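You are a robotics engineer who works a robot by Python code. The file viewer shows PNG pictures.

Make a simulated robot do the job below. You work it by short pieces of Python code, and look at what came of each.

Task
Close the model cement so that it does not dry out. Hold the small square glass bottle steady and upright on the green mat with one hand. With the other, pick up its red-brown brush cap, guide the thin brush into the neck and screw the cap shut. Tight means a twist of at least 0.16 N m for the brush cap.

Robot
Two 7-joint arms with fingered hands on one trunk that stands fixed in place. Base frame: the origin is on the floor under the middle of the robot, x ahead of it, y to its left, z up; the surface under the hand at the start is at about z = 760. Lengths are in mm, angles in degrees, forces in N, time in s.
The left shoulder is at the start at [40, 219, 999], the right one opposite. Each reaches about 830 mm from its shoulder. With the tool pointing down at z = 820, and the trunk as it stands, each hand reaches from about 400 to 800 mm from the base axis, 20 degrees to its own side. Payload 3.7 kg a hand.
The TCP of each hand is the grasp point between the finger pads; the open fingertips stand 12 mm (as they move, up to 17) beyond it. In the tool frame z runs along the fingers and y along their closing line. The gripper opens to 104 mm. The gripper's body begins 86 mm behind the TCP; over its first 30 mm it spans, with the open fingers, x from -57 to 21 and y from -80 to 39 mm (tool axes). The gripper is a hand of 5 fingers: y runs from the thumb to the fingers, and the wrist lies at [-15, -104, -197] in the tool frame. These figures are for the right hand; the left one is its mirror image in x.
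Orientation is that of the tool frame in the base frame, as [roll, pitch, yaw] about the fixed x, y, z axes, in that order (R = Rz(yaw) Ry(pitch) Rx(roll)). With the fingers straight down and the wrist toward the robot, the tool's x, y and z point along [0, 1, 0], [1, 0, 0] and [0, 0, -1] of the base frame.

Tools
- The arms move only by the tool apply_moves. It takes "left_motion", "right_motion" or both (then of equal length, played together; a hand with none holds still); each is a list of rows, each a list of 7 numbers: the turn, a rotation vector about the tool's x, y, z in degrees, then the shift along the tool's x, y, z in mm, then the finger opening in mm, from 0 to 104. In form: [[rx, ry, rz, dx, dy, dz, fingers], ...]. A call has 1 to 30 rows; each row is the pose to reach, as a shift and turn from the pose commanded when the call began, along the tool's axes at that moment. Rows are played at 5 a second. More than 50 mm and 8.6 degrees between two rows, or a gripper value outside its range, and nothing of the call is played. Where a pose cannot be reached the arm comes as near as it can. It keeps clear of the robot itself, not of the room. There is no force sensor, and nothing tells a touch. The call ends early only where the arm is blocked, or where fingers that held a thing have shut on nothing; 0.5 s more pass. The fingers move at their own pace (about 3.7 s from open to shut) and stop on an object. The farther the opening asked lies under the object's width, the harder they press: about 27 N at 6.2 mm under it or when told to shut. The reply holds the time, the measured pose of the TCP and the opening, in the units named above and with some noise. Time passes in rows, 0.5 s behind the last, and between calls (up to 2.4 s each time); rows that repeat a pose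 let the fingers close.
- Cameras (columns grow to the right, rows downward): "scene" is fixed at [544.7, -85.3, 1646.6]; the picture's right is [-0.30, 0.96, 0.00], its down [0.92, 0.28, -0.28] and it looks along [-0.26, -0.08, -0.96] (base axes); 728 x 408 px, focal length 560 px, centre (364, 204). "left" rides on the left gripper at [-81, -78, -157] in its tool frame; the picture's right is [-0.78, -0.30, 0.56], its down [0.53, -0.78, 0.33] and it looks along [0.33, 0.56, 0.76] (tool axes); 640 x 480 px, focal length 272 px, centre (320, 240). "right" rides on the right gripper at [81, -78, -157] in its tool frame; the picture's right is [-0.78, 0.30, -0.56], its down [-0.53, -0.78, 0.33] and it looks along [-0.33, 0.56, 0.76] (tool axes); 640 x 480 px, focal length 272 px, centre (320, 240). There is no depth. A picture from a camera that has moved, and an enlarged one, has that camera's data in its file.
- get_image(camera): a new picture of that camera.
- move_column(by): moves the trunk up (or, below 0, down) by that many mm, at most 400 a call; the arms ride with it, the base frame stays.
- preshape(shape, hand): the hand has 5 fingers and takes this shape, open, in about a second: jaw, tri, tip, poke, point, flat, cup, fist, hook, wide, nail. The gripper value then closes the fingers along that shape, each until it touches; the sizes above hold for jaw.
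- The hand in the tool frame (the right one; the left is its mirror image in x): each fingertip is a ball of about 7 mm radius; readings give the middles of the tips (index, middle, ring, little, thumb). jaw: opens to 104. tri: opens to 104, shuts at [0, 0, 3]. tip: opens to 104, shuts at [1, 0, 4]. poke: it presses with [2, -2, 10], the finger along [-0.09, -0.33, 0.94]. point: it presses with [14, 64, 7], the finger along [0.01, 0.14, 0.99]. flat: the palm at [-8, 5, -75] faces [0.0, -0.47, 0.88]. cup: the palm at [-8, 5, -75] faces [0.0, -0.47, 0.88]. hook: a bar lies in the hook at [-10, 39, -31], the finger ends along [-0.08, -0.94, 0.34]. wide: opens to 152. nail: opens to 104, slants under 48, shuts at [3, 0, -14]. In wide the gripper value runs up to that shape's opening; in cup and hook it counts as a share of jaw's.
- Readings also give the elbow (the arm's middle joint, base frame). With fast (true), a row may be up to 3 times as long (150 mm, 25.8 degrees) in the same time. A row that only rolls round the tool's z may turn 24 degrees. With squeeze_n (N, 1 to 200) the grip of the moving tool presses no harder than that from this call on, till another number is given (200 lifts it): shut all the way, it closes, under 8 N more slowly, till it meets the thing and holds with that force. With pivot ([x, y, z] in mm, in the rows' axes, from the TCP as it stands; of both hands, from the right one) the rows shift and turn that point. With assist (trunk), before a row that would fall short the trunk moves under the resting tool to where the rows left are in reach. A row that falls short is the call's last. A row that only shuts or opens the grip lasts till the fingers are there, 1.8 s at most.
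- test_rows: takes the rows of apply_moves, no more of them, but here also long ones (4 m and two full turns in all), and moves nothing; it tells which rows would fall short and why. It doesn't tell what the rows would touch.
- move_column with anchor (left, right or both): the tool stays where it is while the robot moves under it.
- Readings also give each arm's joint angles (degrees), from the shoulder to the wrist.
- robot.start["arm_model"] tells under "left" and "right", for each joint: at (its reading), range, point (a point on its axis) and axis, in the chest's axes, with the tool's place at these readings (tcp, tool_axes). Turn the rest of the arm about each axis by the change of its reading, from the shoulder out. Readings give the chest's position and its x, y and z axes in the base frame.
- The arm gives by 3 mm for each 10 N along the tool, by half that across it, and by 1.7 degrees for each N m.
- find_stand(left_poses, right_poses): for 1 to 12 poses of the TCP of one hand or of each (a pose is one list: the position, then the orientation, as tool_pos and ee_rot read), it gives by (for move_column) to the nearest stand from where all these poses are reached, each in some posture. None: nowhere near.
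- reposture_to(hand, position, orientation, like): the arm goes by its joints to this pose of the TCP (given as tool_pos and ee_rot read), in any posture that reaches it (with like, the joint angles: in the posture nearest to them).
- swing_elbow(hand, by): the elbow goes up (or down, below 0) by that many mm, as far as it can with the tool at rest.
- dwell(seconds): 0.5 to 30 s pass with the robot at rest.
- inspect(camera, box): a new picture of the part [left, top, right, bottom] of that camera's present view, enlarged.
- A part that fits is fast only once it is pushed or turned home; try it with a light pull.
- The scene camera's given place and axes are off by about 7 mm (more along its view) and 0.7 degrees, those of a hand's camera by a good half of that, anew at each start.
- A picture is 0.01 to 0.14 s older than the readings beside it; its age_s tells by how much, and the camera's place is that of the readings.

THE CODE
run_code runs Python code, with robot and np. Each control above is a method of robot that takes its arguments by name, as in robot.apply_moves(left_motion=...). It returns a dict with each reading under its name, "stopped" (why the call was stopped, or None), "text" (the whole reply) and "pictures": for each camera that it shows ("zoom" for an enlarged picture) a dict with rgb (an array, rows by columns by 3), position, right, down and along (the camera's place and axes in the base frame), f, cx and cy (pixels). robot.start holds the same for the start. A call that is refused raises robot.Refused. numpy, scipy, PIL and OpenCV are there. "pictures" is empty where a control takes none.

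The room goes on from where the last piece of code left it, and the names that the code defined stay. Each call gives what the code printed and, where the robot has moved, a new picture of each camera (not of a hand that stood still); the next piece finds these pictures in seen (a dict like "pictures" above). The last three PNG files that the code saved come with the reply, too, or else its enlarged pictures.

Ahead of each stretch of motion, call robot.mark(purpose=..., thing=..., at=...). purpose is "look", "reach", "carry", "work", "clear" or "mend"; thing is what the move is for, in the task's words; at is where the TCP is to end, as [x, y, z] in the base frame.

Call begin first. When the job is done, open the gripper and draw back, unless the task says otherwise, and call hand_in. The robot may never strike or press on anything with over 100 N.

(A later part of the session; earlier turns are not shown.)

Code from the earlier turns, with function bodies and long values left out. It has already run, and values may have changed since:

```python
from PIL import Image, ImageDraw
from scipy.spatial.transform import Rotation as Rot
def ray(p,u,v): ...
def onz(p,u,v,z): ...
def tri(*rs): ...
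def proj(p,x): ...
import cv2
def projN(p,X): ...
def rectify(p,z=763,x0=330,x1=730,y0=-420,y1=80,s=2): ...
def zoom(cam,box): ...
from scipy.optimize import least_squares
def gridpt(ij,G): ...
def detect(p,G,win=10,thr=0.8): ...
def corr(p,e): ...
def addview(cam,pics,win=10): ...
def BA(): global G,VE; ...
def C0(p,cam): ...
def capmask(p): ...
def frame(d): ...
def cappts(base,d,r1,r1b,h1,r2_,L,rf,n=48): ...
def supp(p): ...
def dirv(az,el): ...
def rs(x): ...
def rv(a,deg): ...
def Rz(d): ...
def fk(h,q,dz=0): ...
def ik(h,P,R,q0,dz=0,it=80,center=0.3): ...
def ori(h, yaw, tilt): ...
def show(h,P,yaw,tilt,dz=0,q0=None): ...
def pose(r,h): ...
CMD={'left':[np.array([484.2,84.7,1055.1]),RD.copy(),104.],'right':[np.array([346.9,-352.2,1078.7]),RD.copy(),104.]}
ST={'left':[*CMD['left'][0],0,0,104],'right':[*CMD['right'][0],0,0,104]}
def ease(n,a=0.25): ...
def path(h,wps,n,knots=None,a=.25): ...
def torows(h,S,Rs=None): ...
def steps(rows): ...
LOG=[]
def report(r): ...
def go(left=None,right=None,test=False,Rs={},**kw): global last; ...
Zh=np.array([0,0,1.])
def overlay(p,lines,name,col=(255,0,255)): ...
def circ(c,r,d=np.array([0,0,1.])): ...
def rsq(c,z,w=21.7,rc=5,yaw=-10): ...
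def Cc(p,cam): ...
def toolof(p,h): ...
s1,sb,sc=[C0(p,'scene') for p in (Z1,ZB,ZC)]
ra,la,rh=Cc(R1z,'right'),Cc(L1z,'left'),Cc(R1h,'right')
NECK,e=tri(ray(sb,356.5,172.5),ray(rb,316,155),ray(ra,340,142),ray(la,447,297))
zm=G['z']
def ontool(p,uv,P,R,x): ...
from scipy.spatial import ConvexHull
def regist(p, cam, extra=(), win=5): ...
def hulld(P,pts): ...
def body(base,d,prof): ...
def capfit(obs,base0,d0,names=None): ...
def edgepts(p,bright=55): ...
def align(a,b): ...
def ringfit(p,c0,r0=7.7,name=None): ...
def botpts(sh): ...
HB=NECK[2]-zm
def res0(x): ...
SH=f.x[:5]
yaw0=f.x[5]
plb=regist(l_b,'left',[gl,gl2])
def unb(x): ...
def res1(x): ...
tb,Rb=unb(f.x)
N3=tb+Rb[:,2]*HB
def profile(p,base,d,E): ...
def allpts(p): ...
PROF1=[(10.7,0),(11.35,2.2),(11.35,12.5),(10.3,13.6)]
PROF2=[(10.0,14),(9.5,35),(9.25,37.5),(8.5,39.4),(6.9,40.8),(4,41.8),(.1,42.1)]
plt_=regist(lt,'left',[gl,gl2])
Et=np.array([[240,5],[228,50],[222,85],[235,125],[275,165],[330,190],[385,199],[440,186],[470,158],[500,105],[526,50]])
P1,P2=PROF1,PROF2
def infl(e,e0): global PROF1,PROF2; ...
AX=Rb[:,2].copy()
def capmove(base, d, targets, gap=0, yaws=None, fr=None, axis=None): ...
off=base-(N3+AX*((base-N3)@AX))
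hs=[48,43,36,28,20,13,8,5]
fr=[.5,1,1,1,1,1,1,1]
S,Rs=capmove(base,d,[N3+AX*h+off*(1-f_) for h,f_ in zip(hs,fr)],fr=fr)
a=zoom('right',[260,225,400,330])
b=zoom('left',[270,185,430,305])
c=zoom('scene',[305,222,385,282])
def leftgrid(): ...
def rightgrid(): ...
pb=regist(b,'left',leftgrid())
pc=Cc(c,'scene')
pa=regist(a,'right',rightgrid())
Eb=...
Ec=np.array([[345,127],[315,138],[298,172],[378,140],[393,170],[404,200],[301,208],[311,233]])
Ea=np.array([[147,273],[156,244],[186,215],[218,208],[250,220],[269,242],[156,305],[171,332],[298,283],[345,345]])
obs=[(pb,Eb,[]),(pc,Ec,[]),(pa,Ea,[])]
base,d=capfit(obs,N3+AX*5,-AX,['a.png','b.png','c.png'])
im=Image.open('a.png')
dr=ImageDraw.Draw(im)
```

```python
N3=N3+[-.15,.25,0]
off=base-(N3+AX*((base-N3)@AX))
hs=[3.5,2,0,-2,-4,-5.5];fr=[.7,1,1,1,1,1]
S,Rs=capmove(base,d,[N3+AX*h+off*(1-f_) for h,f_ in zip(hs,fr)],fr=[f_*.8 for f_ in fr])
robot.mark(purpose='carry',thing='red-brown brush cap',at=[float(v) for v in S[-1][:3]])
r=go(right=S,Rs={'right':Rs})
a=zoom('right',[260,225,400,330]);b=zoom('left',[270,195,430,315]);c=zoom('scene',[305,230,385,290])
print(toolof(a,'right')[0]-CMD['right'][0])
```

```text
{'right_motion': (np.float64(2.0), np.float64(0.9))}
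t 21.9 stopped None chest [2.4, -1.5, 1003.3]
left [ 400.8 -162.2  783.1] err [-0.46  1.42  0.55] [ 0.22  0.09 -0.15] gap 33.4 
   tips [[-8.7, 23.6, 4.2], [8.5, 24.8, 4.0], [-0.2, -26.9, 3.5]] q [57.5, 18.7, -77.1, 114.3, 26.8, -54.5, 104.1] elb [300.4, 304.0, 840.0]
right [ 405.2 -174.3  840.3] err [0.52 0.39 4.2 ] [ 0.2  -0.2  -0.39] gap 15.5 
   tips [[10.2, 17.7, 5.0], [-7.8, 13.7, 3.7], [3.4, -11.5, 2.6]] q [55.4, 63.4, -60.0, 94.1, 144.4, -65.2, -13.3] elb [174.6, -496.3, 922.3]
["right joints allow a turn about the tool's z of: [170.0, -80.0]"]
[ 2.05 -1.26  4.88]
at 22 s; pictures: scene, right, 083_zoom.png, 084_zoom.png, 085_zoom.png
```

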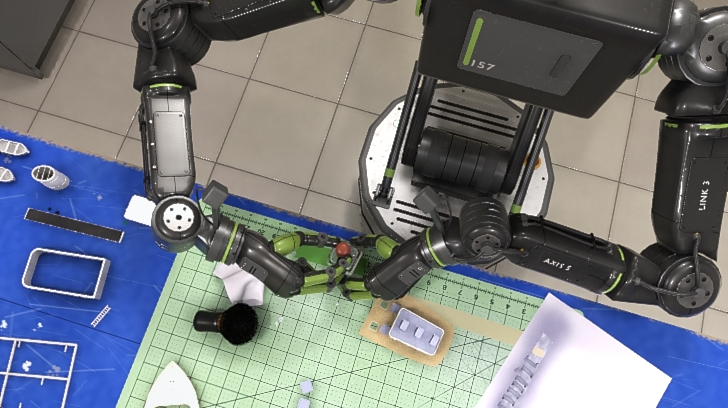

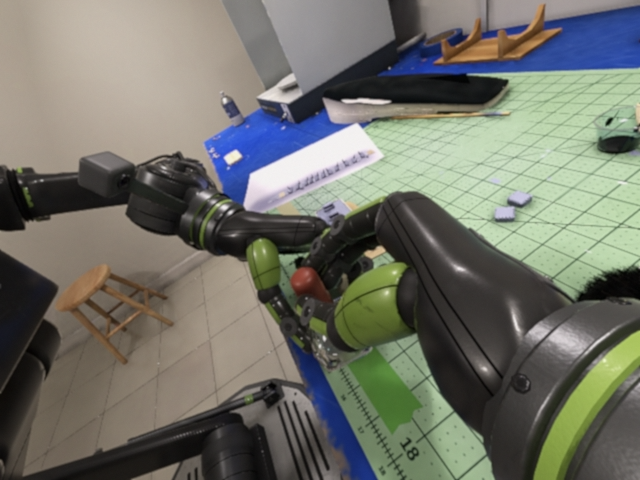

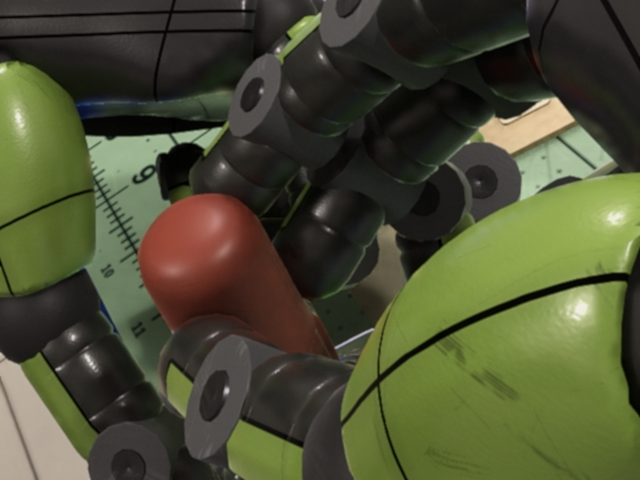

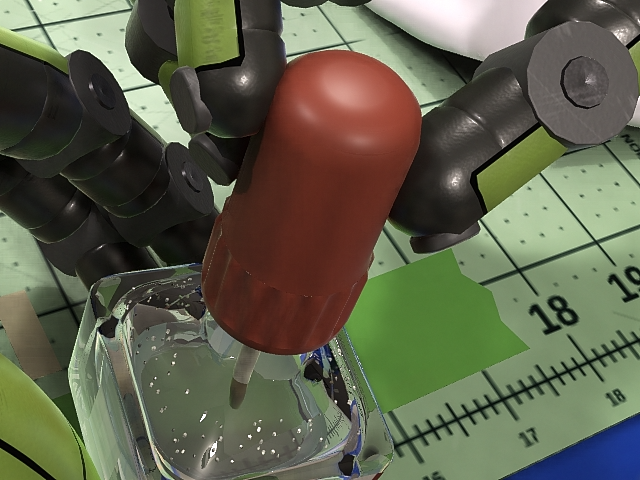

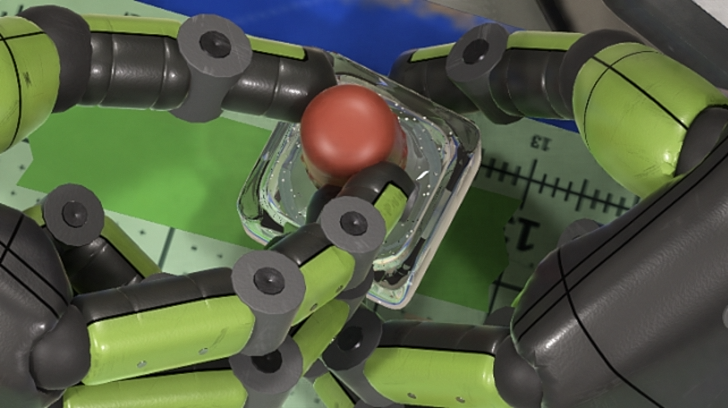

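```python
pb=regist(b,'left',leftgrid());pc=Cc(c,'scene');pa=regist(a,'right',rightgrid())
Eb=np.array([[335,50],[295,59],[380,62],[410,90],[422,130],[412,168],[382,228],[373,270],[356,305],[325,343],[282,355],[238,339],[210,309],[201,277],[211,238],[240,172]])
Ec=np.array([[348,83],[318,94],[300,128],[381,97],[397,127],[407,155],[303,160],[314,186]])
Ea=np.array([[139,258],[148,229],[178,201],[212,193],[243,205],[263,230],[149,292],[168,326],[290,275],[328,338]])
obs=[(pb,Eb,[]),(pc,Ec,[]),(pa,Ea,[])]
base,d=capfit(obs[:2],N3+AX*0,-AX)
base,d=capfit(obs,N3+AX*0,-AX,['a.png','b.png','c.png'])
print(base-N3,AX)
post2=[(pc,[(479,133),(481,162),(447,228),(409,299),(398,308),(372,299),(425,98),(468,119),(380,76),(275,130),(238,198),(244,228),(345,57)]),
(pb,[(89,290),(101,278),(150,269),(195,263),(67,372),(78,330),(75,420),(393,445),(390,463),(362,375),(348,335)])]
def res2(x):
    t,Rb=unb(x);B=botpts(SH)@(Rb@Rz(yaw0)).T+t
    return np.concatenate([hulld(projN(p,B)[0],np.array(E,float))*np.linalg.norm(NECK-p['position'])/p['f']/.2 for p,E in post2]+[[(B[:,2].min()-zm)/.1]])
f=least_squares(res2,np.zeros(6)+.1,loss='soft_l1');print('bottle move',f.x,f.cost);tb2,Rb2=unb(f.x);print('neck',tb2+Rb2[:,2]*HB)
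lz=zoom('left',[290,235,397,315]);Image.fromarray(lz['rgb']).save('c.png')
```

```text
reg left 72 [-0.19  1.26  0.2   0.08  0.08  0.1 ]
reg right 55 [-0.95 -0.66  0.61 -0.01 -0.09 -0.03]
cap base [ 400.2  -167.21  814.8 ] d [-0.056, -0.0012, -0.9984] cost 15.5
cap base [ 399.97 -167.07  814.99] d [-0.0708, 0.0035, -0.9975] cost 24.7
[-0.3   0.87  0.72] [ 0.01 -0.01  1.  ]
bottle move [ 0.13 -0.51  0.25 -0.37  0.51  0.59] 9.97581736809094
neck [ 399.8  -167.2   814.14]
at 22 s; pictures: a.png, b.png, c.png
```

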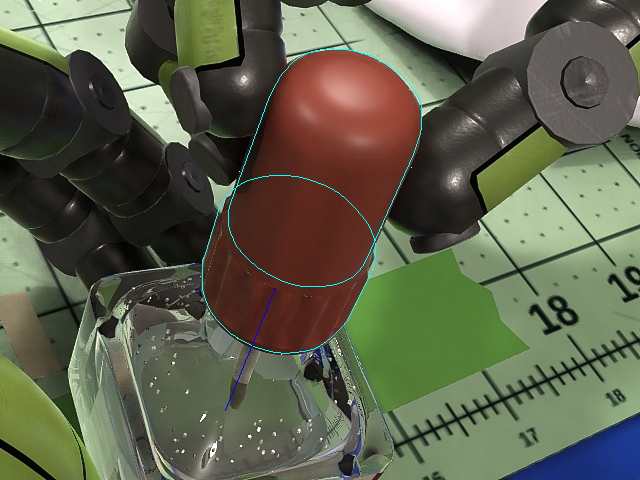

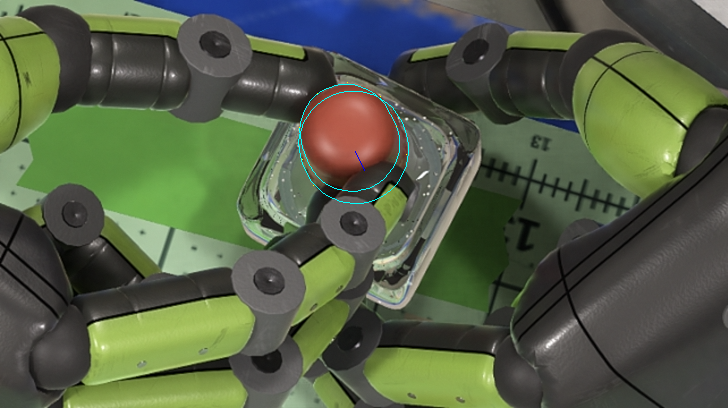

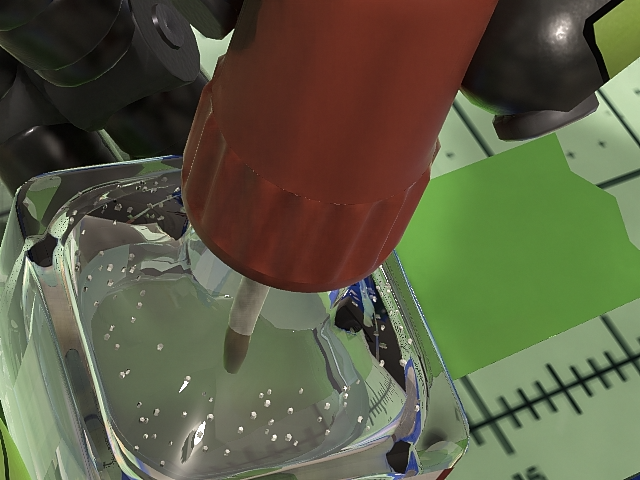

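```python
plz=regist(lz,'left',leftgrid())
N4=tb2+Rb2[:,2]*HB;AX4=Rb2[:,2]
def big(p,lines,box,name,s=3,gam=.7):
    rgb=(255*(p['rgb']/255.)**gam).astype('u1')
    im=Image.fromarray(rgb).crop(box).resize(((box[2]-box[0])*s,(box[3]-box[1])*s),Image.BICUBIC);dr=ImageDraw.Draw(im)
    for L,col in lines: dr.line([tuple((u-box[:2])*s) for u in projN(p,np.array(L))[0]],fill=col)
    im.save(name)
big(plz,[],(140,130,460,390),'a.png')
big(plz,[(circ(N4,8.7,AX4),'magenta'),(circ(N4-AX4*8,8.7,AX4),'yellow'),(circ(base+d*.8,11.05,d),'cyan')],(140,130,460,390),'b.png')
big(sc,[],(290,170,440,280),'c.png',6)
```

```text
reg left 69 [-0.19  1.27  0.2   0.08  0.08  0.1 ]
at 22 s; pictures: a.png, b.png, c.png
```

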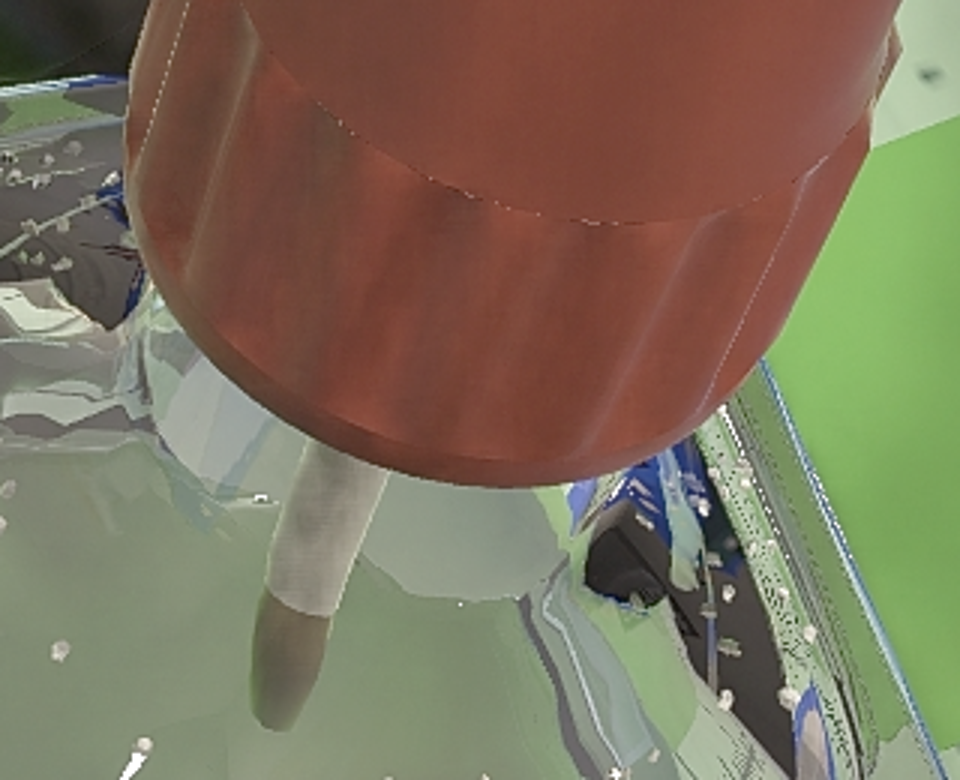

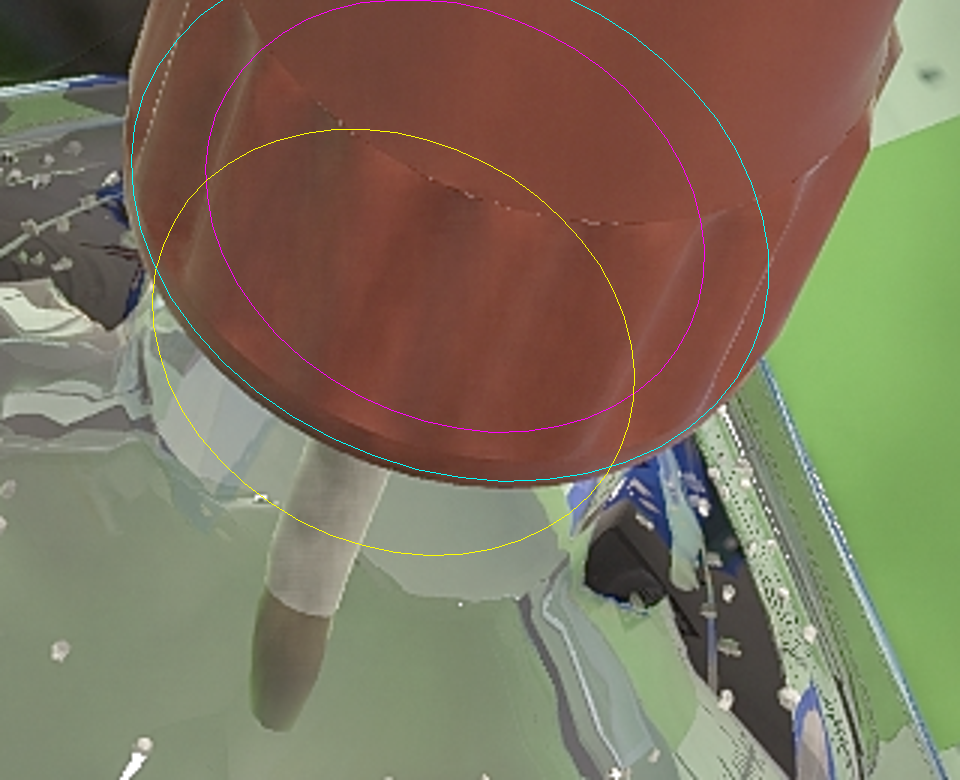

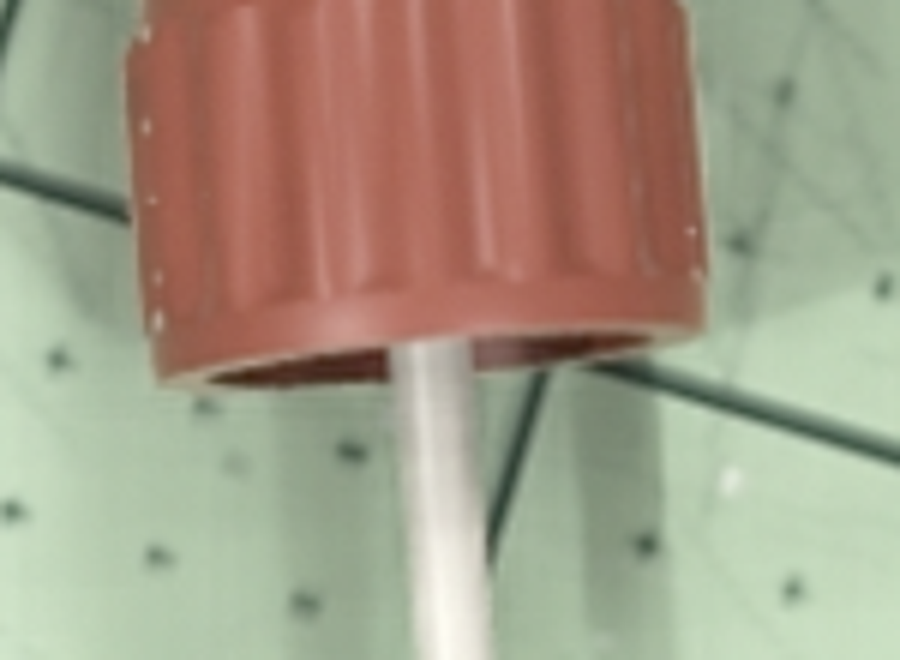

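```python
big(ra,[(circ(NECK,8.7),'magenta'),(circ(NECK-Zh*8,8.7),'yellow')],(230,60,390,220),'a.png',5)
pp=Cc(LOG[1]['pictures']['right'],'right');big(pp,[],(185,120,345,240),'b.png',6)
big(plb,[(circ(tb+Rb[:,2]*HB,8.7,AX),'magenta'),(circ(tb+Rb[:,2]*(HB-8),8.7,AX),'yellow')],(230,20,490,250),'c.png',3)
```

```text
Traceback (most recent call last):
  File "code30", line 3, in <module>
    pp=Cc(LOG[1]['pictures']['right'],'right');big(pp,[],(185,120,345,240),'b.png',6)
          ~~~~~~~~~~~~~~~~~~^^^^^^^^^
KeyError: 'right'
at 22 s; pictures: a.png
```

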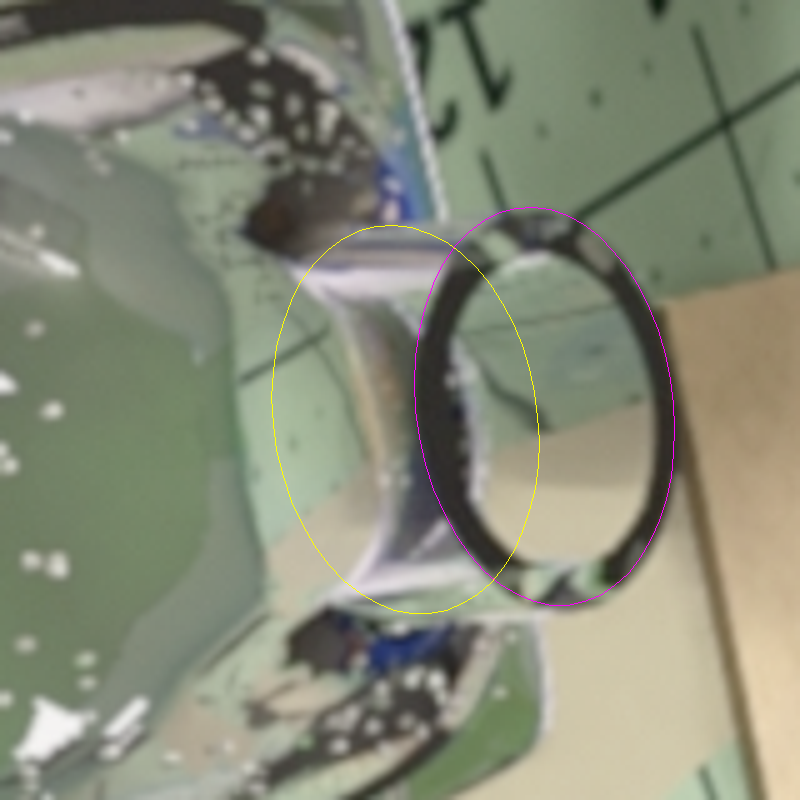

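```python
B0=N3+AX*-5.5   # where the commanded pose would put the cap's base
sh=dirv(165,0)
tg=[B0+[0,0,2]+sh*.4,B0+[0,0,3]+sh*.9,B0+[0,0,3]+sh*1.3,B0+[0,0,2.5]+sh*1.6,B0+[0,0,2]+sh*1.6]
S,Rs=capmove(B0,-Zh,tg,yaws=[-1,-4,-7,-10,-12],axis=Zh)
robot.mark(purpose='work',thing='red-brown brush cap',at=[float(v) for v in S[-1][:3]])
r=go(right=S,Rs={'right':Rs});B0=tg[-1]
a=zoom('right',[260,225,400,330]);b=zoom('left',[270,195,430,315]);c=zoom('scene',[305,230,385,290])
print(toolof(a,'right')[0]-CMD['right'][0],B0)
```

```text
{'right_motion': (np.float64(2.1), np.float64(3.0))}
t 23.1 stopped None chest [0.8, -1.0, 1001.6]
left [ 400.6 -162.2  783.2] err [-0.66  1.42  0.65] [ 0.22  0.09 -0.15] gap 33.4 
   tips [[-8.7, 23.6, 4.2], [8.5, 24.8, 4.0], [-0.2, -26.9, 3.5]] q [57.5, 18.7, -77.1, 114.3, 26.8, -54.4, 104.1] elb [300.4, 304.0, 840.0]
right [ 401.6 -174.8  842. ] err [-0.02  0.25  3.9 ] [ 0.17 -0.09 -0.02] gap 14.7 
   tips [[10.2, 17.7, 5.0], [-8.2, 14.5, 4.2], [3.4, -11.5, 2.6]] q [50.5, 71.3, -58.7, 104.2, 145.1, -50.5, -10.1] elb [136.0, -514.7, 936.4]
["right joints allow a turn about the tool's z of: [180.0, -100.0]"]
[ 0.4  -0.54  3.37] [ 398.65 -167.45  810.77]
at 23 s; pictures: scene, right, 095_zoom.png, 096_zoom.png, 097_zoom.png
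```

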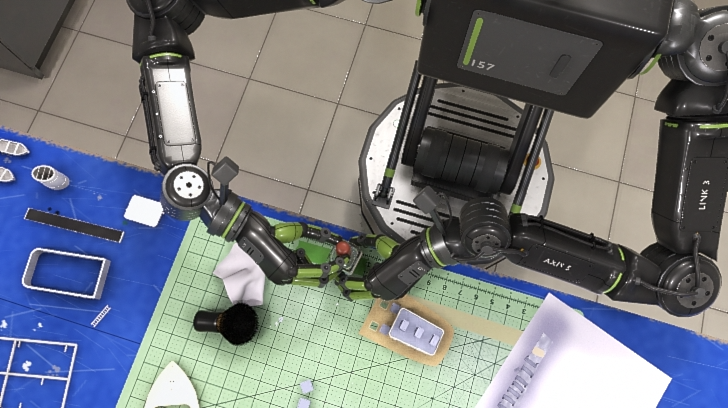

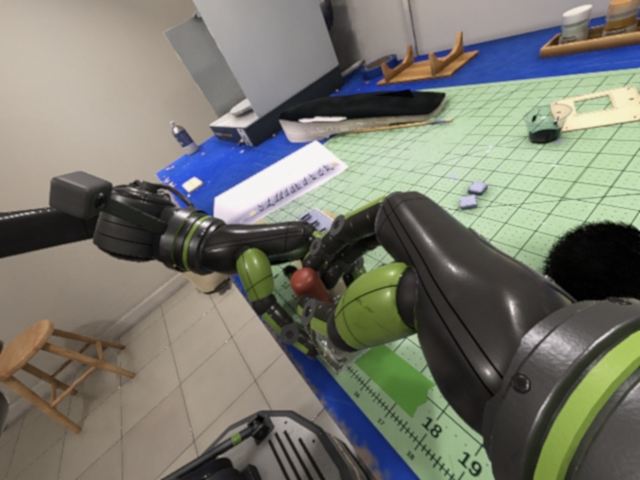

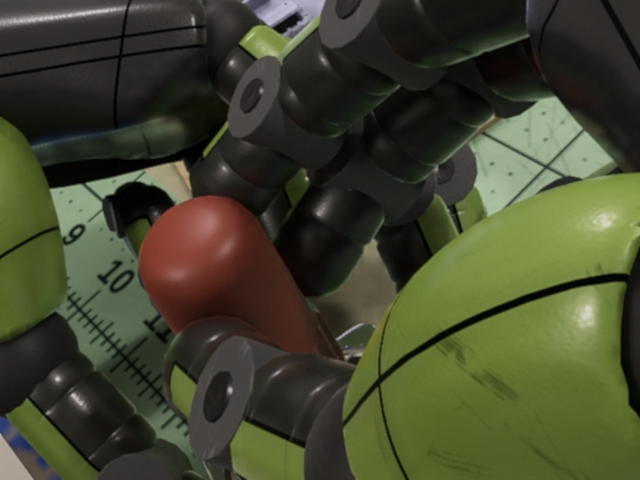

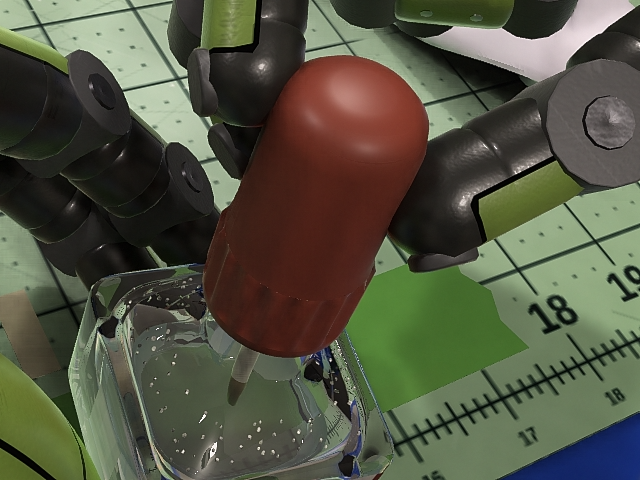

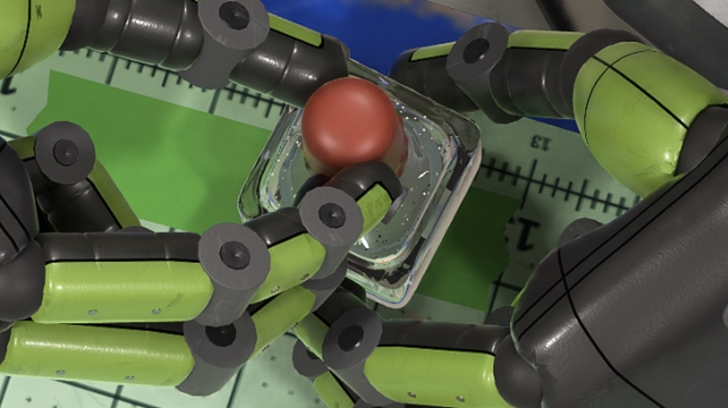

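```python
from scipy.ndimage import map_coordinates
def autoedge(p,base,d,w=9):
    a=cv2.GaussianBlur(p['rgb'].astype('f4'),(0,0),.8)
    red=(a[...,0]-a[...,1])/(a[...,0]+a[...,1]+12)
    dif=a[...,0]-1.15*a[...,1]
    U1,U2=[projN(p,body(base,d,pr))[0] for pr in (PROF1,PROF2)];out=[]
    for U,V in ((U1,U2),(U2,U1)):
        v=U[ConvexHull(U).vertices];v=np.r_[v,v[:1]];s=np.r_[0,np.cumsum(np.linalg.norm(np.diff(v,axis=0),axis=1))]
        ss=np.arange(0,s[-1],5.);Q=np.stack([np.interp(ss,s,v[:,0]),np.interp(ss,s,v[:,1])],1)
        t=np.roll(Q,-1,0)-np.roll(Q,1,0);n=np.stack([t[:,1],-t[:,0]],1);n/=np.linalg.norm(n,axis=1,keepdims=True)
        for q,nn,h in zip(Q,n,hulld(V,Q)):
            if h<2: continue
            k=np.arange(-w,w+.1,.5);X=q+k[:,None]*nn;f=map_coordinates(red,[X[:,1]-.5,X[:,0]-.5],order=1)
            if f[:3].min()<.17 or f[-3:].max()>.1: continue
            g=np.stack([map_coordinates(a[...,c],[X[:,1]-.5,X[:,0]-.5],order=1) for c in range(3)],1)
            i=np.nonzero(f>.1)[0].max();gr=np.linalg.norm(np.gradient(g,axis=0),axis=1);lo=max(i-3,0);j=lo+gr[lo:i+5].argmax()
            out.append(X[j])
    return np.array(out).reshape(-1,2)
def measure(pics,base,d,names=None):
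    import io,contextlib
    for w in (14,9):
        with contextlib.redirect_stdout(io.StringIO()): base,d=capfit([(p,autoedge(p,base,d,w),[]) for p in pics],base,d)
    return capfit([(p,autoedge(p,base,d,6),[]) for p in pics],base,d,names)
print('before');measure([pb,pc],base,d);measure([pb,pc,pa],base,d)
pb=regist(b,'left',leftgrid());pc=Cc(c,'scene');pa=regist(a,'right',rightgrid())
measure([pb,pc,pa],base,d);base,d=measure([pb,pc],base,d,['a.png','b.png'])
lz=zoom('left',[290,235,397,315]);plz=regist(lz,'left',leftgrid())
big(plz,[(circ(N4,8.75,AX4),'magenta'),(circ(N4-AX4*8,8.75,AX4),'yellow'),(circ(base+d*.8,11.05,d),'cyan')],(140,130,460,390),'c.png')
```

```text
before
cap base [ 400.1  -167.11  814.66] d [-0.0669, 0.0072, -0.9977] cost 20.3
cap base [ 400.09 -167.06  814.97] d [-0.0657, 0.0026, -0.9978] cost 35.2
reg left 70 [-0.24  1.22  0.21  0.08  0.08  0.1 ]
reg right 47 [ 0.5  -1.4  -0.04 -0.05  0.01 -0.02]
cap base [ 399.45 -166.87  815.14] d [-0.036, 0.0107, -0.9993] cost 35.9
cap base [ 399.49 -166.91  815.03] d [-0.0366, 0.0119, -0.9993] cost 21.6
reg left 67 [-0.24  1.22  0.21  0.08  0.08  0.1 ]
at 23 s; pictures: a.png, b.png, c.png
```

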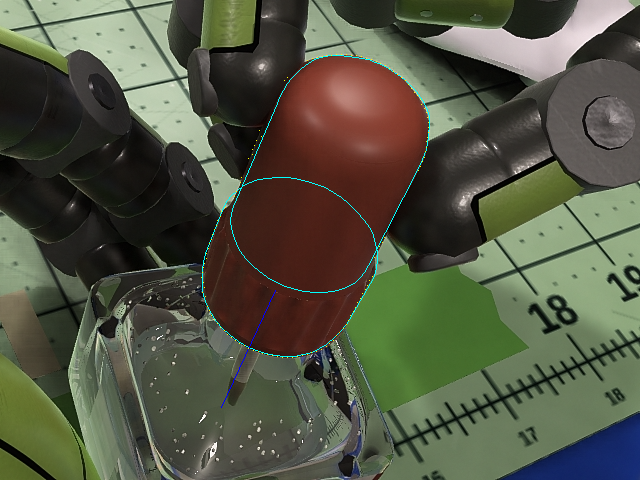

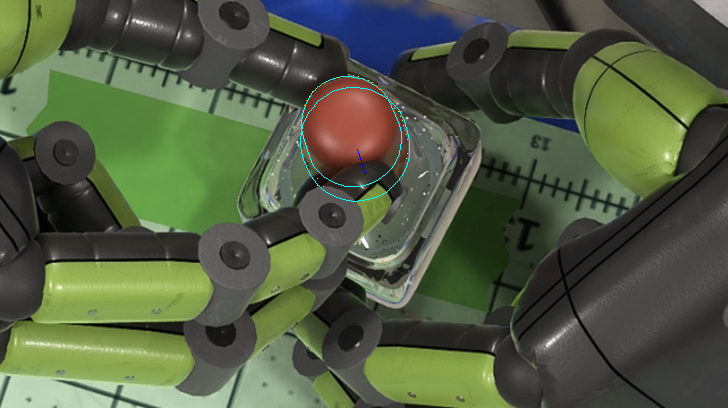

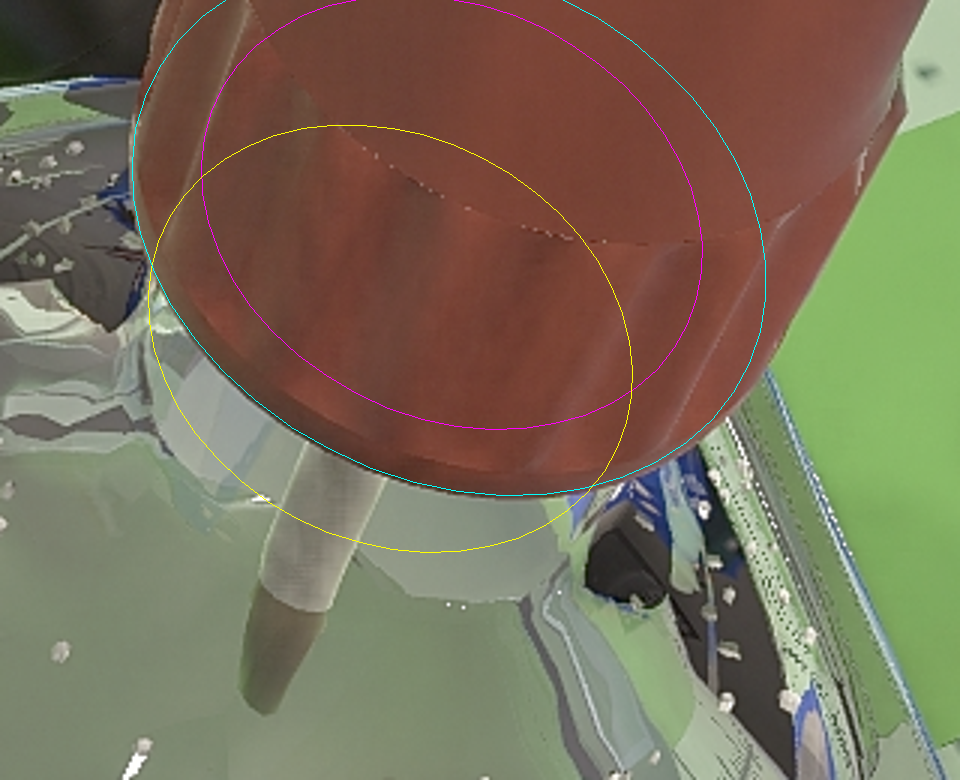

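```python
import os,glob
print(sorted(os.listdir('.'))[50:62])
im=Image.open('054_zoom.png');print(im.info)
def rectc(p,z,c=(399.5,-167),half=32,s=12):
    return rectify(p,z,c[0]-half,c[0]+half,c[1]-half,c[1]+half,s)
def avgzoom(cam,box,n=3):
    ps=[zoom(cam,box) for _ in range(n)];p=dict(ps[0]);p['rgb']=np.mean([q['rgb'] for q in ps],0).round().astype('u1');return p
snow=Cc(avgzoom('scene',[315,230,375,282]),'scene')
A_,B_=rectc(sb,zm+28),rectc(snow,zm+28)
Image.fromarray(np.hstack([A_,B_])).save('a.png')
```

```text
[]
Traceback (most recent call last):
  File "code33", line 4, in <module>
    im=Image.open('054_zoom.png');print(im.info)
FileNotFoundError: [Errno 2] No such file or directory: '054_zoom.png'
at 23 s; pictures: none, as the robot has not moved
```

```python
def rectc(p,z,c=(399.5,-167),half=32,s=12):
    return rectify(p,z,c[0]-half,c[0]+half,c[1]-half,c[1]+half,s)
def avgzoom(cam,box,n=3):
    ps=[zoom(cam,box) for _ in range(n)];p=dict(ps[0]);p['rgb']=np.mean([q['rgb'] for q in ps],0).round().astype('u1');return p
snow=Cc(avgzoom('scene',[315,230,375,282]),'scene')
Image.fromarray(np.vstack([sb['rgb'],snow['rgb']])).save('a.png')
def shift(A,B,u,v,h=16,w=12):
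    g=lambda I:cv2.GaussianBlur(cv2.cvtColor(I,cv2.COLOR_RGB2GRAY).astype('f4'),(0,0),1)
    A,B=g(A),g(B);r=cv2.matchTemplate(B[v-h-w:v+h+w+1,u-h-w:u+h+w+1],A[v-h:v+h+1,u-h:u+h+1],cv2.TM_CCOEFF_NORMED)
    i,j=np.unravel_index(r[1:-1,1:-1].argmax(),(2*w-1,2*w-1));i+=1;j+=1
    di=.5*(r[i-1,j]-r[i+1,j])/(r[i-1,j]-2*r[i,j]+r[i+1,j]);dj=.5*(r[i,j-1]-r[i,j+1])/(r[i,j-1]-2*r[i,j]+r[i,j+1])
    return np.array([j+dj-w,i+di-w]),round(float(r[i,j]),2)
for n,u,v,z in (('mat',565,165,zm),('mat2',540,230,zm),('corner R',492,155,zm+29),('corner bottom',408,345,zm+2),('corner L',228,245,zm+25),('edge R',465,255,zm+10)):
    s,q=shift(sb['rgb'],snow['rgb'],u,v);print(n,s,q,onz(snow,u+s[0],v+s[1],z)-onz(sb,u,v,z))
lnow=regist(avgzoom('left',[270,248,390,338]),'left',leftgrid())
Image.fromarray(np.hstack([plb['rgb'],lnow['rgb']])).save('b.png')
for n,u,v,z in (('mat',578,360,zm),('corner TL',130,92,zm+31),('corner BL',95,205,zm+2),('corner R',515,315,zm+30),('label',450,365,zm+24),('label2',440,400,zm+14),('blob',145,148,zm+31),('blob2',463,328,zm+31),('glint',290,298,zm+38),('specks',360,280,zm+38)):
    s,q=shift(plb['rgb'],lnow['rgb'],u,v);print(n,s,q,onz(lnow,u+s[0],v+s[1],z)-onz(plb,u,v,z))
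print(ringfit(plb,[400.4,-168.2,814.27]))
```

```text
mat [0.24 0.16] 0.92 [0.02 0.06 0.  ]
mat2 [-0.76  2.15] 0.83 [ 0.47 -0.02  0.  ]
corner R [-2.64 -1.27] 0.7 [-0.09 -0.57  0.  ]
corner bottom [11.33  8.3 ] 0.31 [0.93 2.67 0.  ]
corner L [-6.91 11.21] 0.34 [ 2.52 -0.61  0.  ]
edge R [-2.18 -1.3 ] 0.88 [-0.12 -0.5   0.  ]
reg left 67 [-0.24  1.22  0.21  0.08  0.08  0.1 ]
mat [-0.47 -0.68] 0.99 [-0.01  0.02  0.  ]
corner TL [0.84 5.97] 0.8 [-0.91  0.28  0.  ]
corner BL [1.96 3.97] 0.99 [-0.76  0.01  0.  ]
corner R [ 0.31 -0.08] 0.61 [-0.08 -0.05  0.  ]
label [-0.35  8.89] 0.91 [-1.04  0.68  0.  ]
label2 [-0.2   7.67] 0.95 [-0.95  0.59  0.  ]
blob [0.55 7.09] 0.97 [-0.99  0.37  0.  ]
blob2 [-0.33  9.75] 0.97 [-1.11  0.73  0.  ]
glint [-2.32 11.89] 0.67 [-1.22  0.95  0.  ]
specks [-0.97 10.01] 0.91 [-1.1   0.75  0.  ]
[ 400.42 -168.29  814.27]
at 23 s; pictures: a.png, b.png
```

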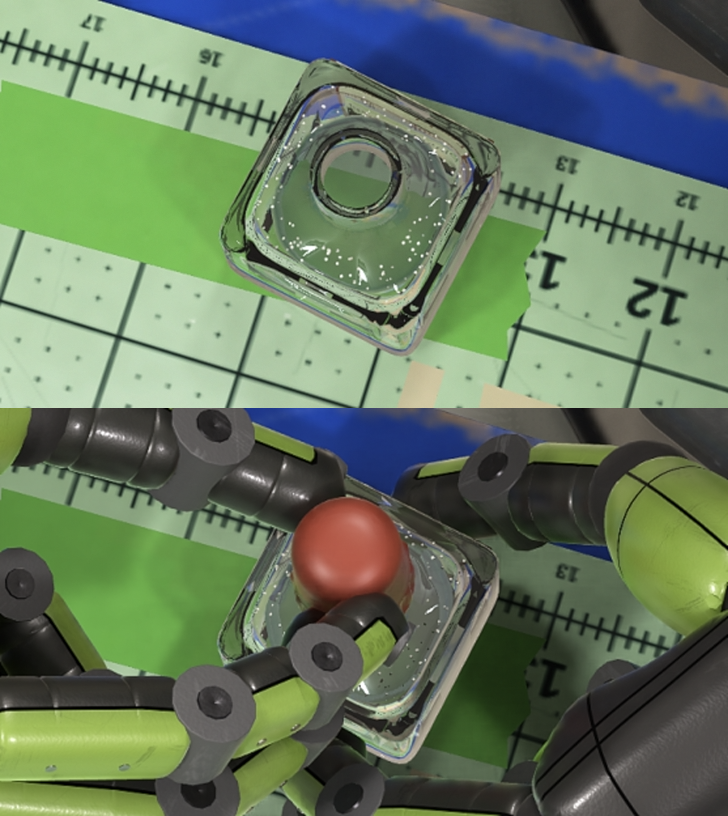

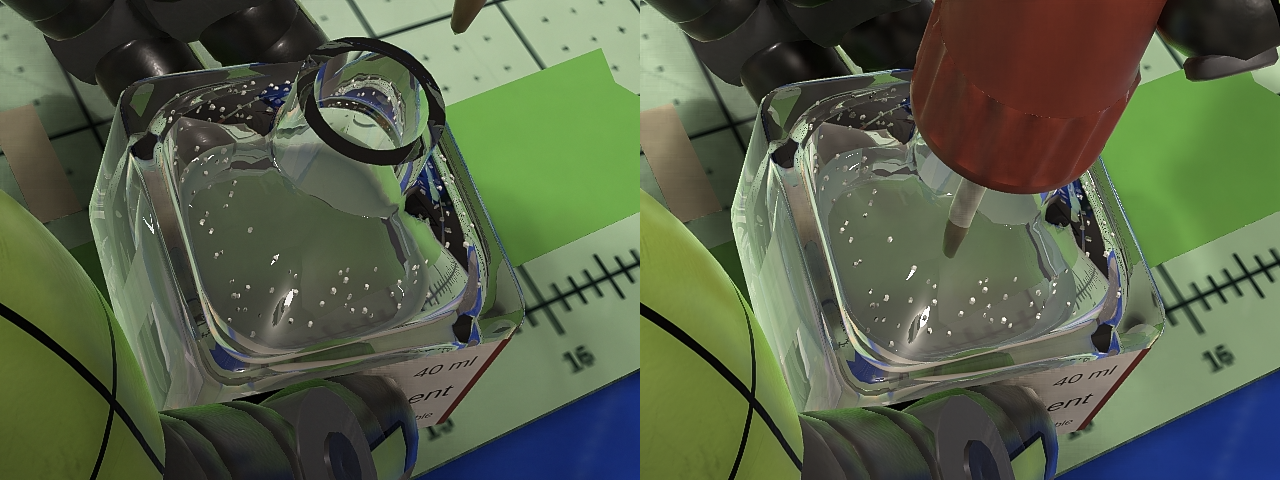

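```python
N5=np.array([399.25,-167.6,813.9]);sh=np.array([-.1,-1,0])
tg=[B0+[0,0,.3]+sh*.4,B0+[0,0,.3]+sh*.75,B0+[0,0,.3]+sh*1.05,B0+sh*1.3,B0+[0,0,-.7]+sh*1.3,B0+[0,0,-1.5]+sh*1.3]
S,Rs=capmove(B0,-Zh,tg,yaws=[-2,-4.5,-7,-9.5,-12,-14],axis=Zh)
robot.mark(purpose='work',thing='red-brown brush cap',at=[float(v) for v in S[-1][:3]])
r=go(right=S,Rs={'right':Rs});B0=tg[-1]
b=zoom('left',[270,195,430,315]);c=zoom('scene',[305,230,385,290])
pb=regist(b,'left',leftgrid());pc=Cc(c,'scene')
base,d=measure([pb,pc],N5+[0,0,-1],d,['a.png','b.png']);print(B0)
```

```text
{'right_motion': (np.float64(0.8), np.float64(2.5))}
t 24.7 stopped None chest [0.8, -1.1, 1001.6]
left [ 400.7 -162.3  783.2] err [-0.56  1.32  0.65] [ 0.22  0.09 -0.25] gap 33.4 
   tips [[-8.7, 23.6, 4.2], [8.5, 24.8, 4.0], [-0.2, -26.9, 3.5]] q [57.6, 18.7, -77.1, 114.2, 26.9, -54.4, 104.0] elb [300.4, 304.0, 840.0]
right [ 399.4 -175.8  837.9] err [-0.16  1.05  1.3 ] [0.18 0.25 0.1 ] gap 15.9 
   tips [[9.4, 17.5, 4.1], [-8.8, 14.2, 3.9], [-0.2, -12.6, 2.4]] q [45.0, 80.3, -58.9, 116.1, 145.3, -31.2, -6.6] elb [95.9, -529.7, 956.7]
["right joints allow a turn about the tool's z of: [180.0, -170.0]"]
reg left 64 [-0.21  1.16  0.17  0.08  0.08  0.1 ]
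cap base [ 399.32 -167.27  809.81] d [0.0443, 0.0609, -0.9972] cost 22.8
[ 398.52 -168.75  809.27]
at 25 s; pictures: scene, right, a.png, b.png
```

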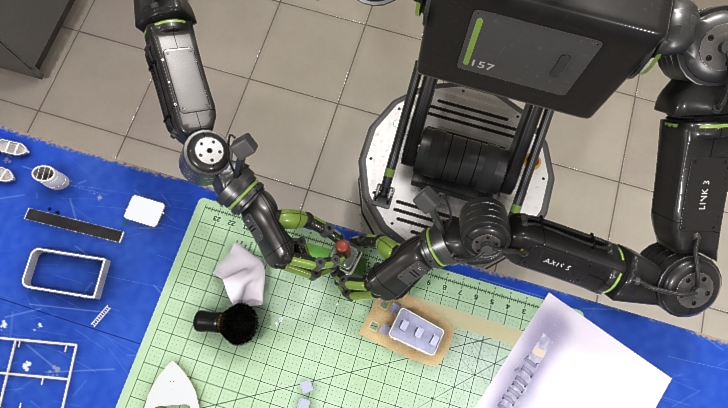

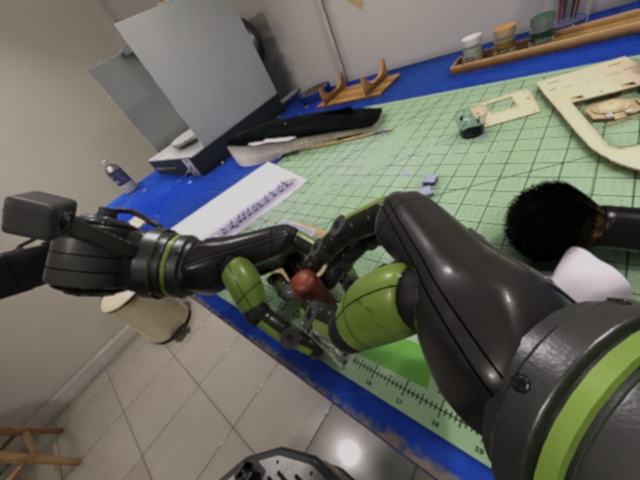

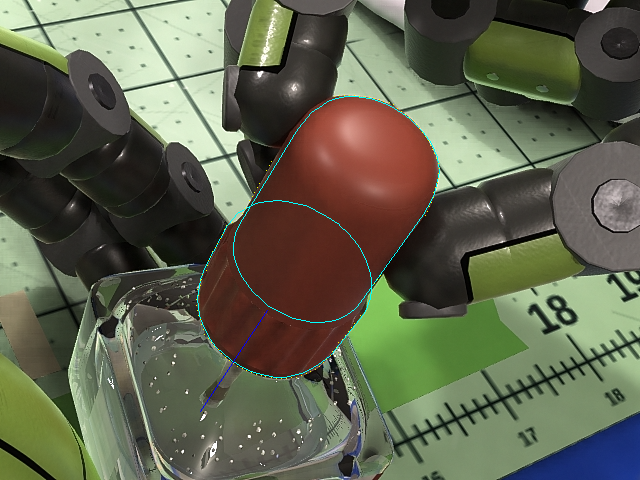

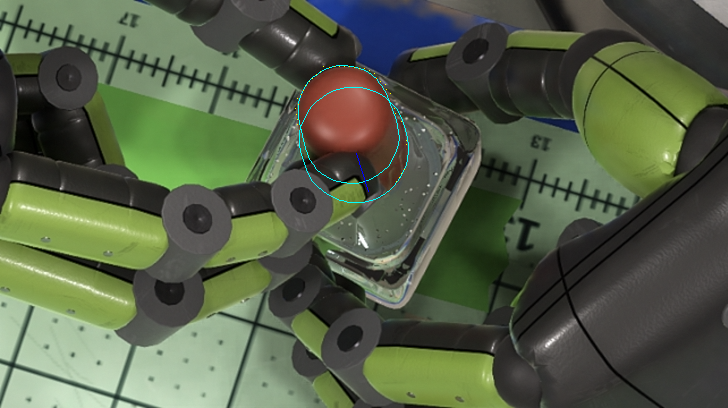

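```python
ctr=np.array([399.28,-167.5,0]);fr=[.5,.9,1,1,1]
tg=[base*[1,1,0]*(1-f_)+ctr*f_+Zh*(base[2]-h) for f_,h in zip(fr,[.2,1,2,3,3.5])]
S,Rs=capmove(base,d,tg,yaws=[-1,-3,-6,-9,-11],fr=[f_*.85 for f_ in fr],axis=Zh)
for s,f_ in zip(S,fr): s[0]+=.25*f_;s[1]+=.35*f_
robot.mark(purpose='work',thing='red-brown brush cap',at=[float(v) for v in S[-1][:3]])
r=go(right=S,Rs={'right':Rs});B0=tg[-1]
def look(names=('a.png','b.png'),dz=0):
    global pb,pc,base,d
    pb=regist(zoom('left',[270,195,430,315]),'left',leftgrid());pc=Cc(zoom('scene',[305,230,385,290]),'scene')
    base,d=measure([pb,pc],base+[0,0,dz],-Zh,list(names))
look(dz=-2);print(B0)
```

```text
{'right_motion': (np.float64(1.1), np.float64(3.0))}
t 26.1 stopped None chest [0.5, -1.2, 1001.6]
left [ 400.6 -162.2  783.2] err [-0.66  1.42  0.65] [ 0.22  0.09 -0.15] gap 33.4 
   tips [[-8.7, 23.6, 4.2], [8.5, 24.8, 4.0], [-0.2, -26.9, 3.5]] q [57.5, 18.7, -77.1, 114.3, 26.8, -54.4, 104.0] elb [300.4, 304.0, 840.0]
right [ 399.4 -175.   835.3] err [0.2  0.42 1.76] [ 0.04 -0.43 -0.07] gap 15.2 
   tips [[7.8, 16.9, 4.5], [-9.0, 13.7, 4.9], [0.4, -12.7, 2.3]] q [49.2, 85.1, -65.1, 125.4, 124.2, -17.4, 18.8] elb [81.4, -532.7, 979.1]
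["right joints allow a turn about the tool's z of: [0.0, 0.0]"]
reg left 64 [-0.22  1.19  0.15  0.08  0.08  0.1 ]
cap base [ 399.16 -167.12  807.82] d [0.0025, 0.0112, -0.9999] cost 20.9
[ 399.28 -167.5   806.31]
at 26 s; pictures: scene, right, a.png, b.png
```

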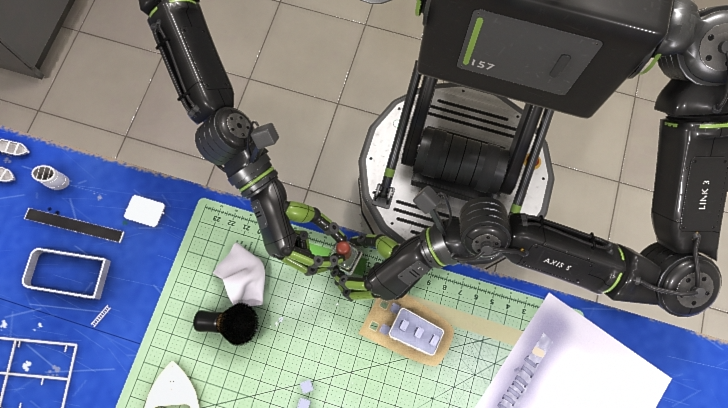

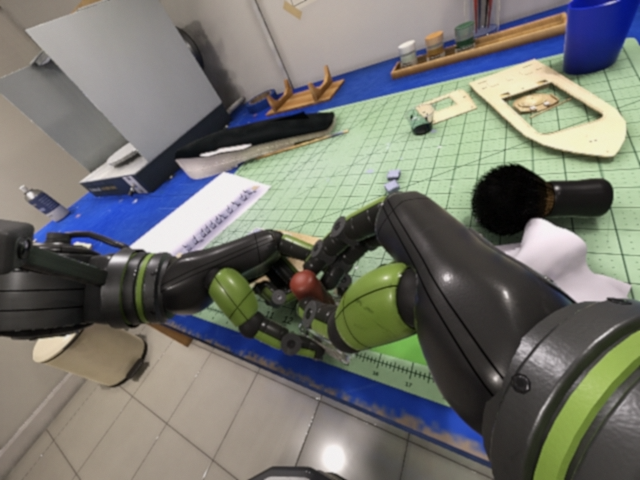

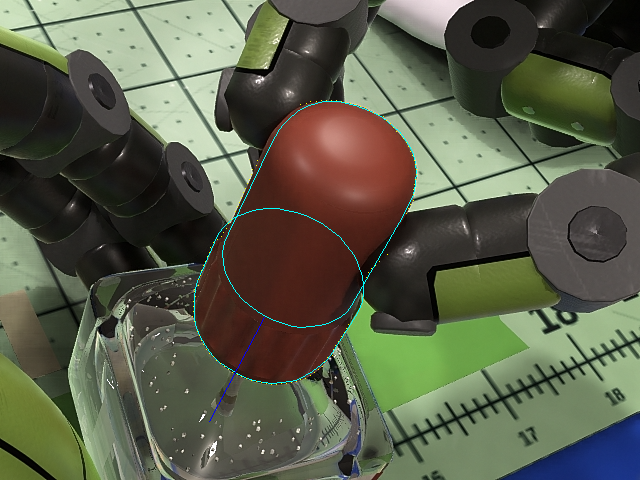

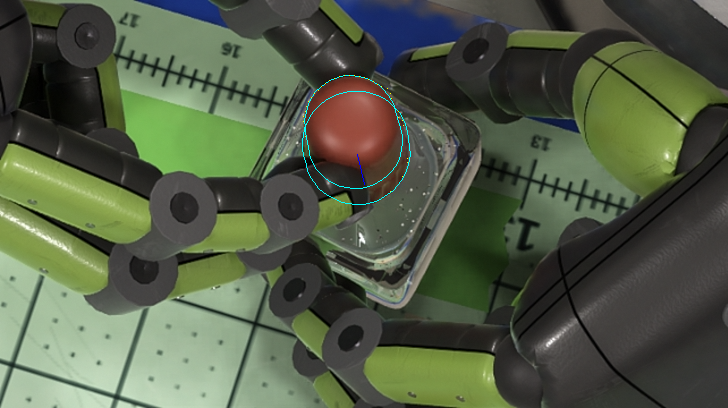

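```python
AXP=np.array([399.2,-167.4,0]);OFF=np.array([-.3,.7,1.5])
def tcpat(y,z): return AXP+Zh*z-dirv(y,0)*.6-OFF
dR=Rot.from_matrix(ori('right',ST['right'][3],ST['right'][4]).T@CMD['right'][1]).as_rotvec();print(ST['right'],np.degrees(dR))
n=21;ST['right'][5]=38
SR=path('right',[[*tcpat(55,843),55,18,38],[*tcpat(135,840),135,0,34]],n,knots=[.45],a=.15);e_=ease(n,.15)
RsR=[CMD['right'][1]]+[ori('right',s[3],s[4])@Rot.from_rotvec(dR*(1-u)).as_matrix() for s,u in zip(SR,e_)]
SR=np.r_[[ST['right']],SR]
# rough clearance between the two hands
def chain(*pts): return [(np.array(p[:3])*(1-u)+np.array(q[:3])*u,p[3]*(1-u)+q[3]*u) for p,q in zip(pts,pts[1:]) for u in np.linspace(0,1,5)]
def hand(h,P,R,gap):
    g=gap/2+7
    s=chain((8,g,4,7),(10,g+9,-13,8),(12,g*.6+23,-36,9),(13,28,-84,12),(8,-25,-120,16),(-10,-60,-140,36),(-15,-104,-197,48))+chain((-9,g,4,7),(-9,g+12,-12,8),(-9,g*.6+30,-37,9),(-9,33,-84,12))
    s+=chain((-26,-6,-40,8),(-26,15,-26,9),(-28,28,-72,12))+chain((-40,-8,-45,7),(-43,5,-35,8),(-46,16,-70,12),(-44,-30,-110,14))+chain((0,-g,3,7),(2,-g-8,-20,9),(5,-g*.6-15,-55,12),(10,-27,-95,16))+[(np.array([86,-86,-168]),26)]+chain((86,-86,-168,8),(10,-75,-160,8))
    X=np.array([p for p,_ in s])*([1,1,1] if h=='right' else [-1,1,1]);return X@R.T+P,np.array([r_ for _,r_ in s])
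def clear(P,R,gap):
    A,ra_=hand('right',P,R,gap);B,rb_=hand('left',CMD['left'][0],CMD['left'][1],40)
    D=np.linalg.norm(A[:,None]-B[None],axis=2)-ra_[:,None]-rb_[None];i,j=np.unravel_index(D.argmin(),D.shape);return round(D.min()),int(i),int(j)
print([clear(s[:3],R_,38) for s,R_ in zip(SR,RsR)])
print([(y,clear(tcpat(y,837),ori('right',y,0),34)) for y in range(180,-31,-15)])
go(right=SR,Rs={'right':RsR},test=True)
```

```text
[np.float64(399.20484259691375), np.float64(-175.4210670473547), np.float64(833.5359963553934), np.float64(6.0), np.float64(60.0), np.float64(0.0)] [-0.81 -0.43 -1.49]
[(12, 30, 7), (12, 30, 7), (12, 30, 7), (12, 30, 8), (12, 30, 8), (12, 31, 9), (11, 31, 11), (9, 32, 11), (8, 33, 12), (7, 33, 12), (6, 34, 13), (6, 34, 13), (7, 34, 13), (9, 37, 16), (9, 37, 16), (12, 2, 81), (11, 34, 82), (8, 34, 82), (8, 34, 82), (8, 34, 82), (9, 33, 81), (9, 33, 81)]
[(180, (14, 59, 84)), (165, (14, 30, 78)), (150, (11, 30, 78)), (135, (9, 33, 81)), (120, (7, 34, 82)), (105, (10, 34, 82)), (90, (10, 3, 81)), (75, (8, 34, 13)), (60, (7, 34, 13)), (45, (8, 34, 12)), (30, (9, 3, 12)), (15, (9, 3, 12)), (0, (-2, 85, 85)), (-15, (-2, 85, 85)), (-30, (9, 26, 85))]
{'right_motion': (np.float64(1.8), np.float64(8.8))}
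every row is in reach
right fingertips at the last pose, as now bent (base frame): [[382.0, -161.0, 836.0], [396.0, -151.0, 836.0], [420.0, -152.0, 905.0], [430.0, -145.0, 911.0], [408.0, -177.0, 838.0]]
at 26 s; pictures: scene
```

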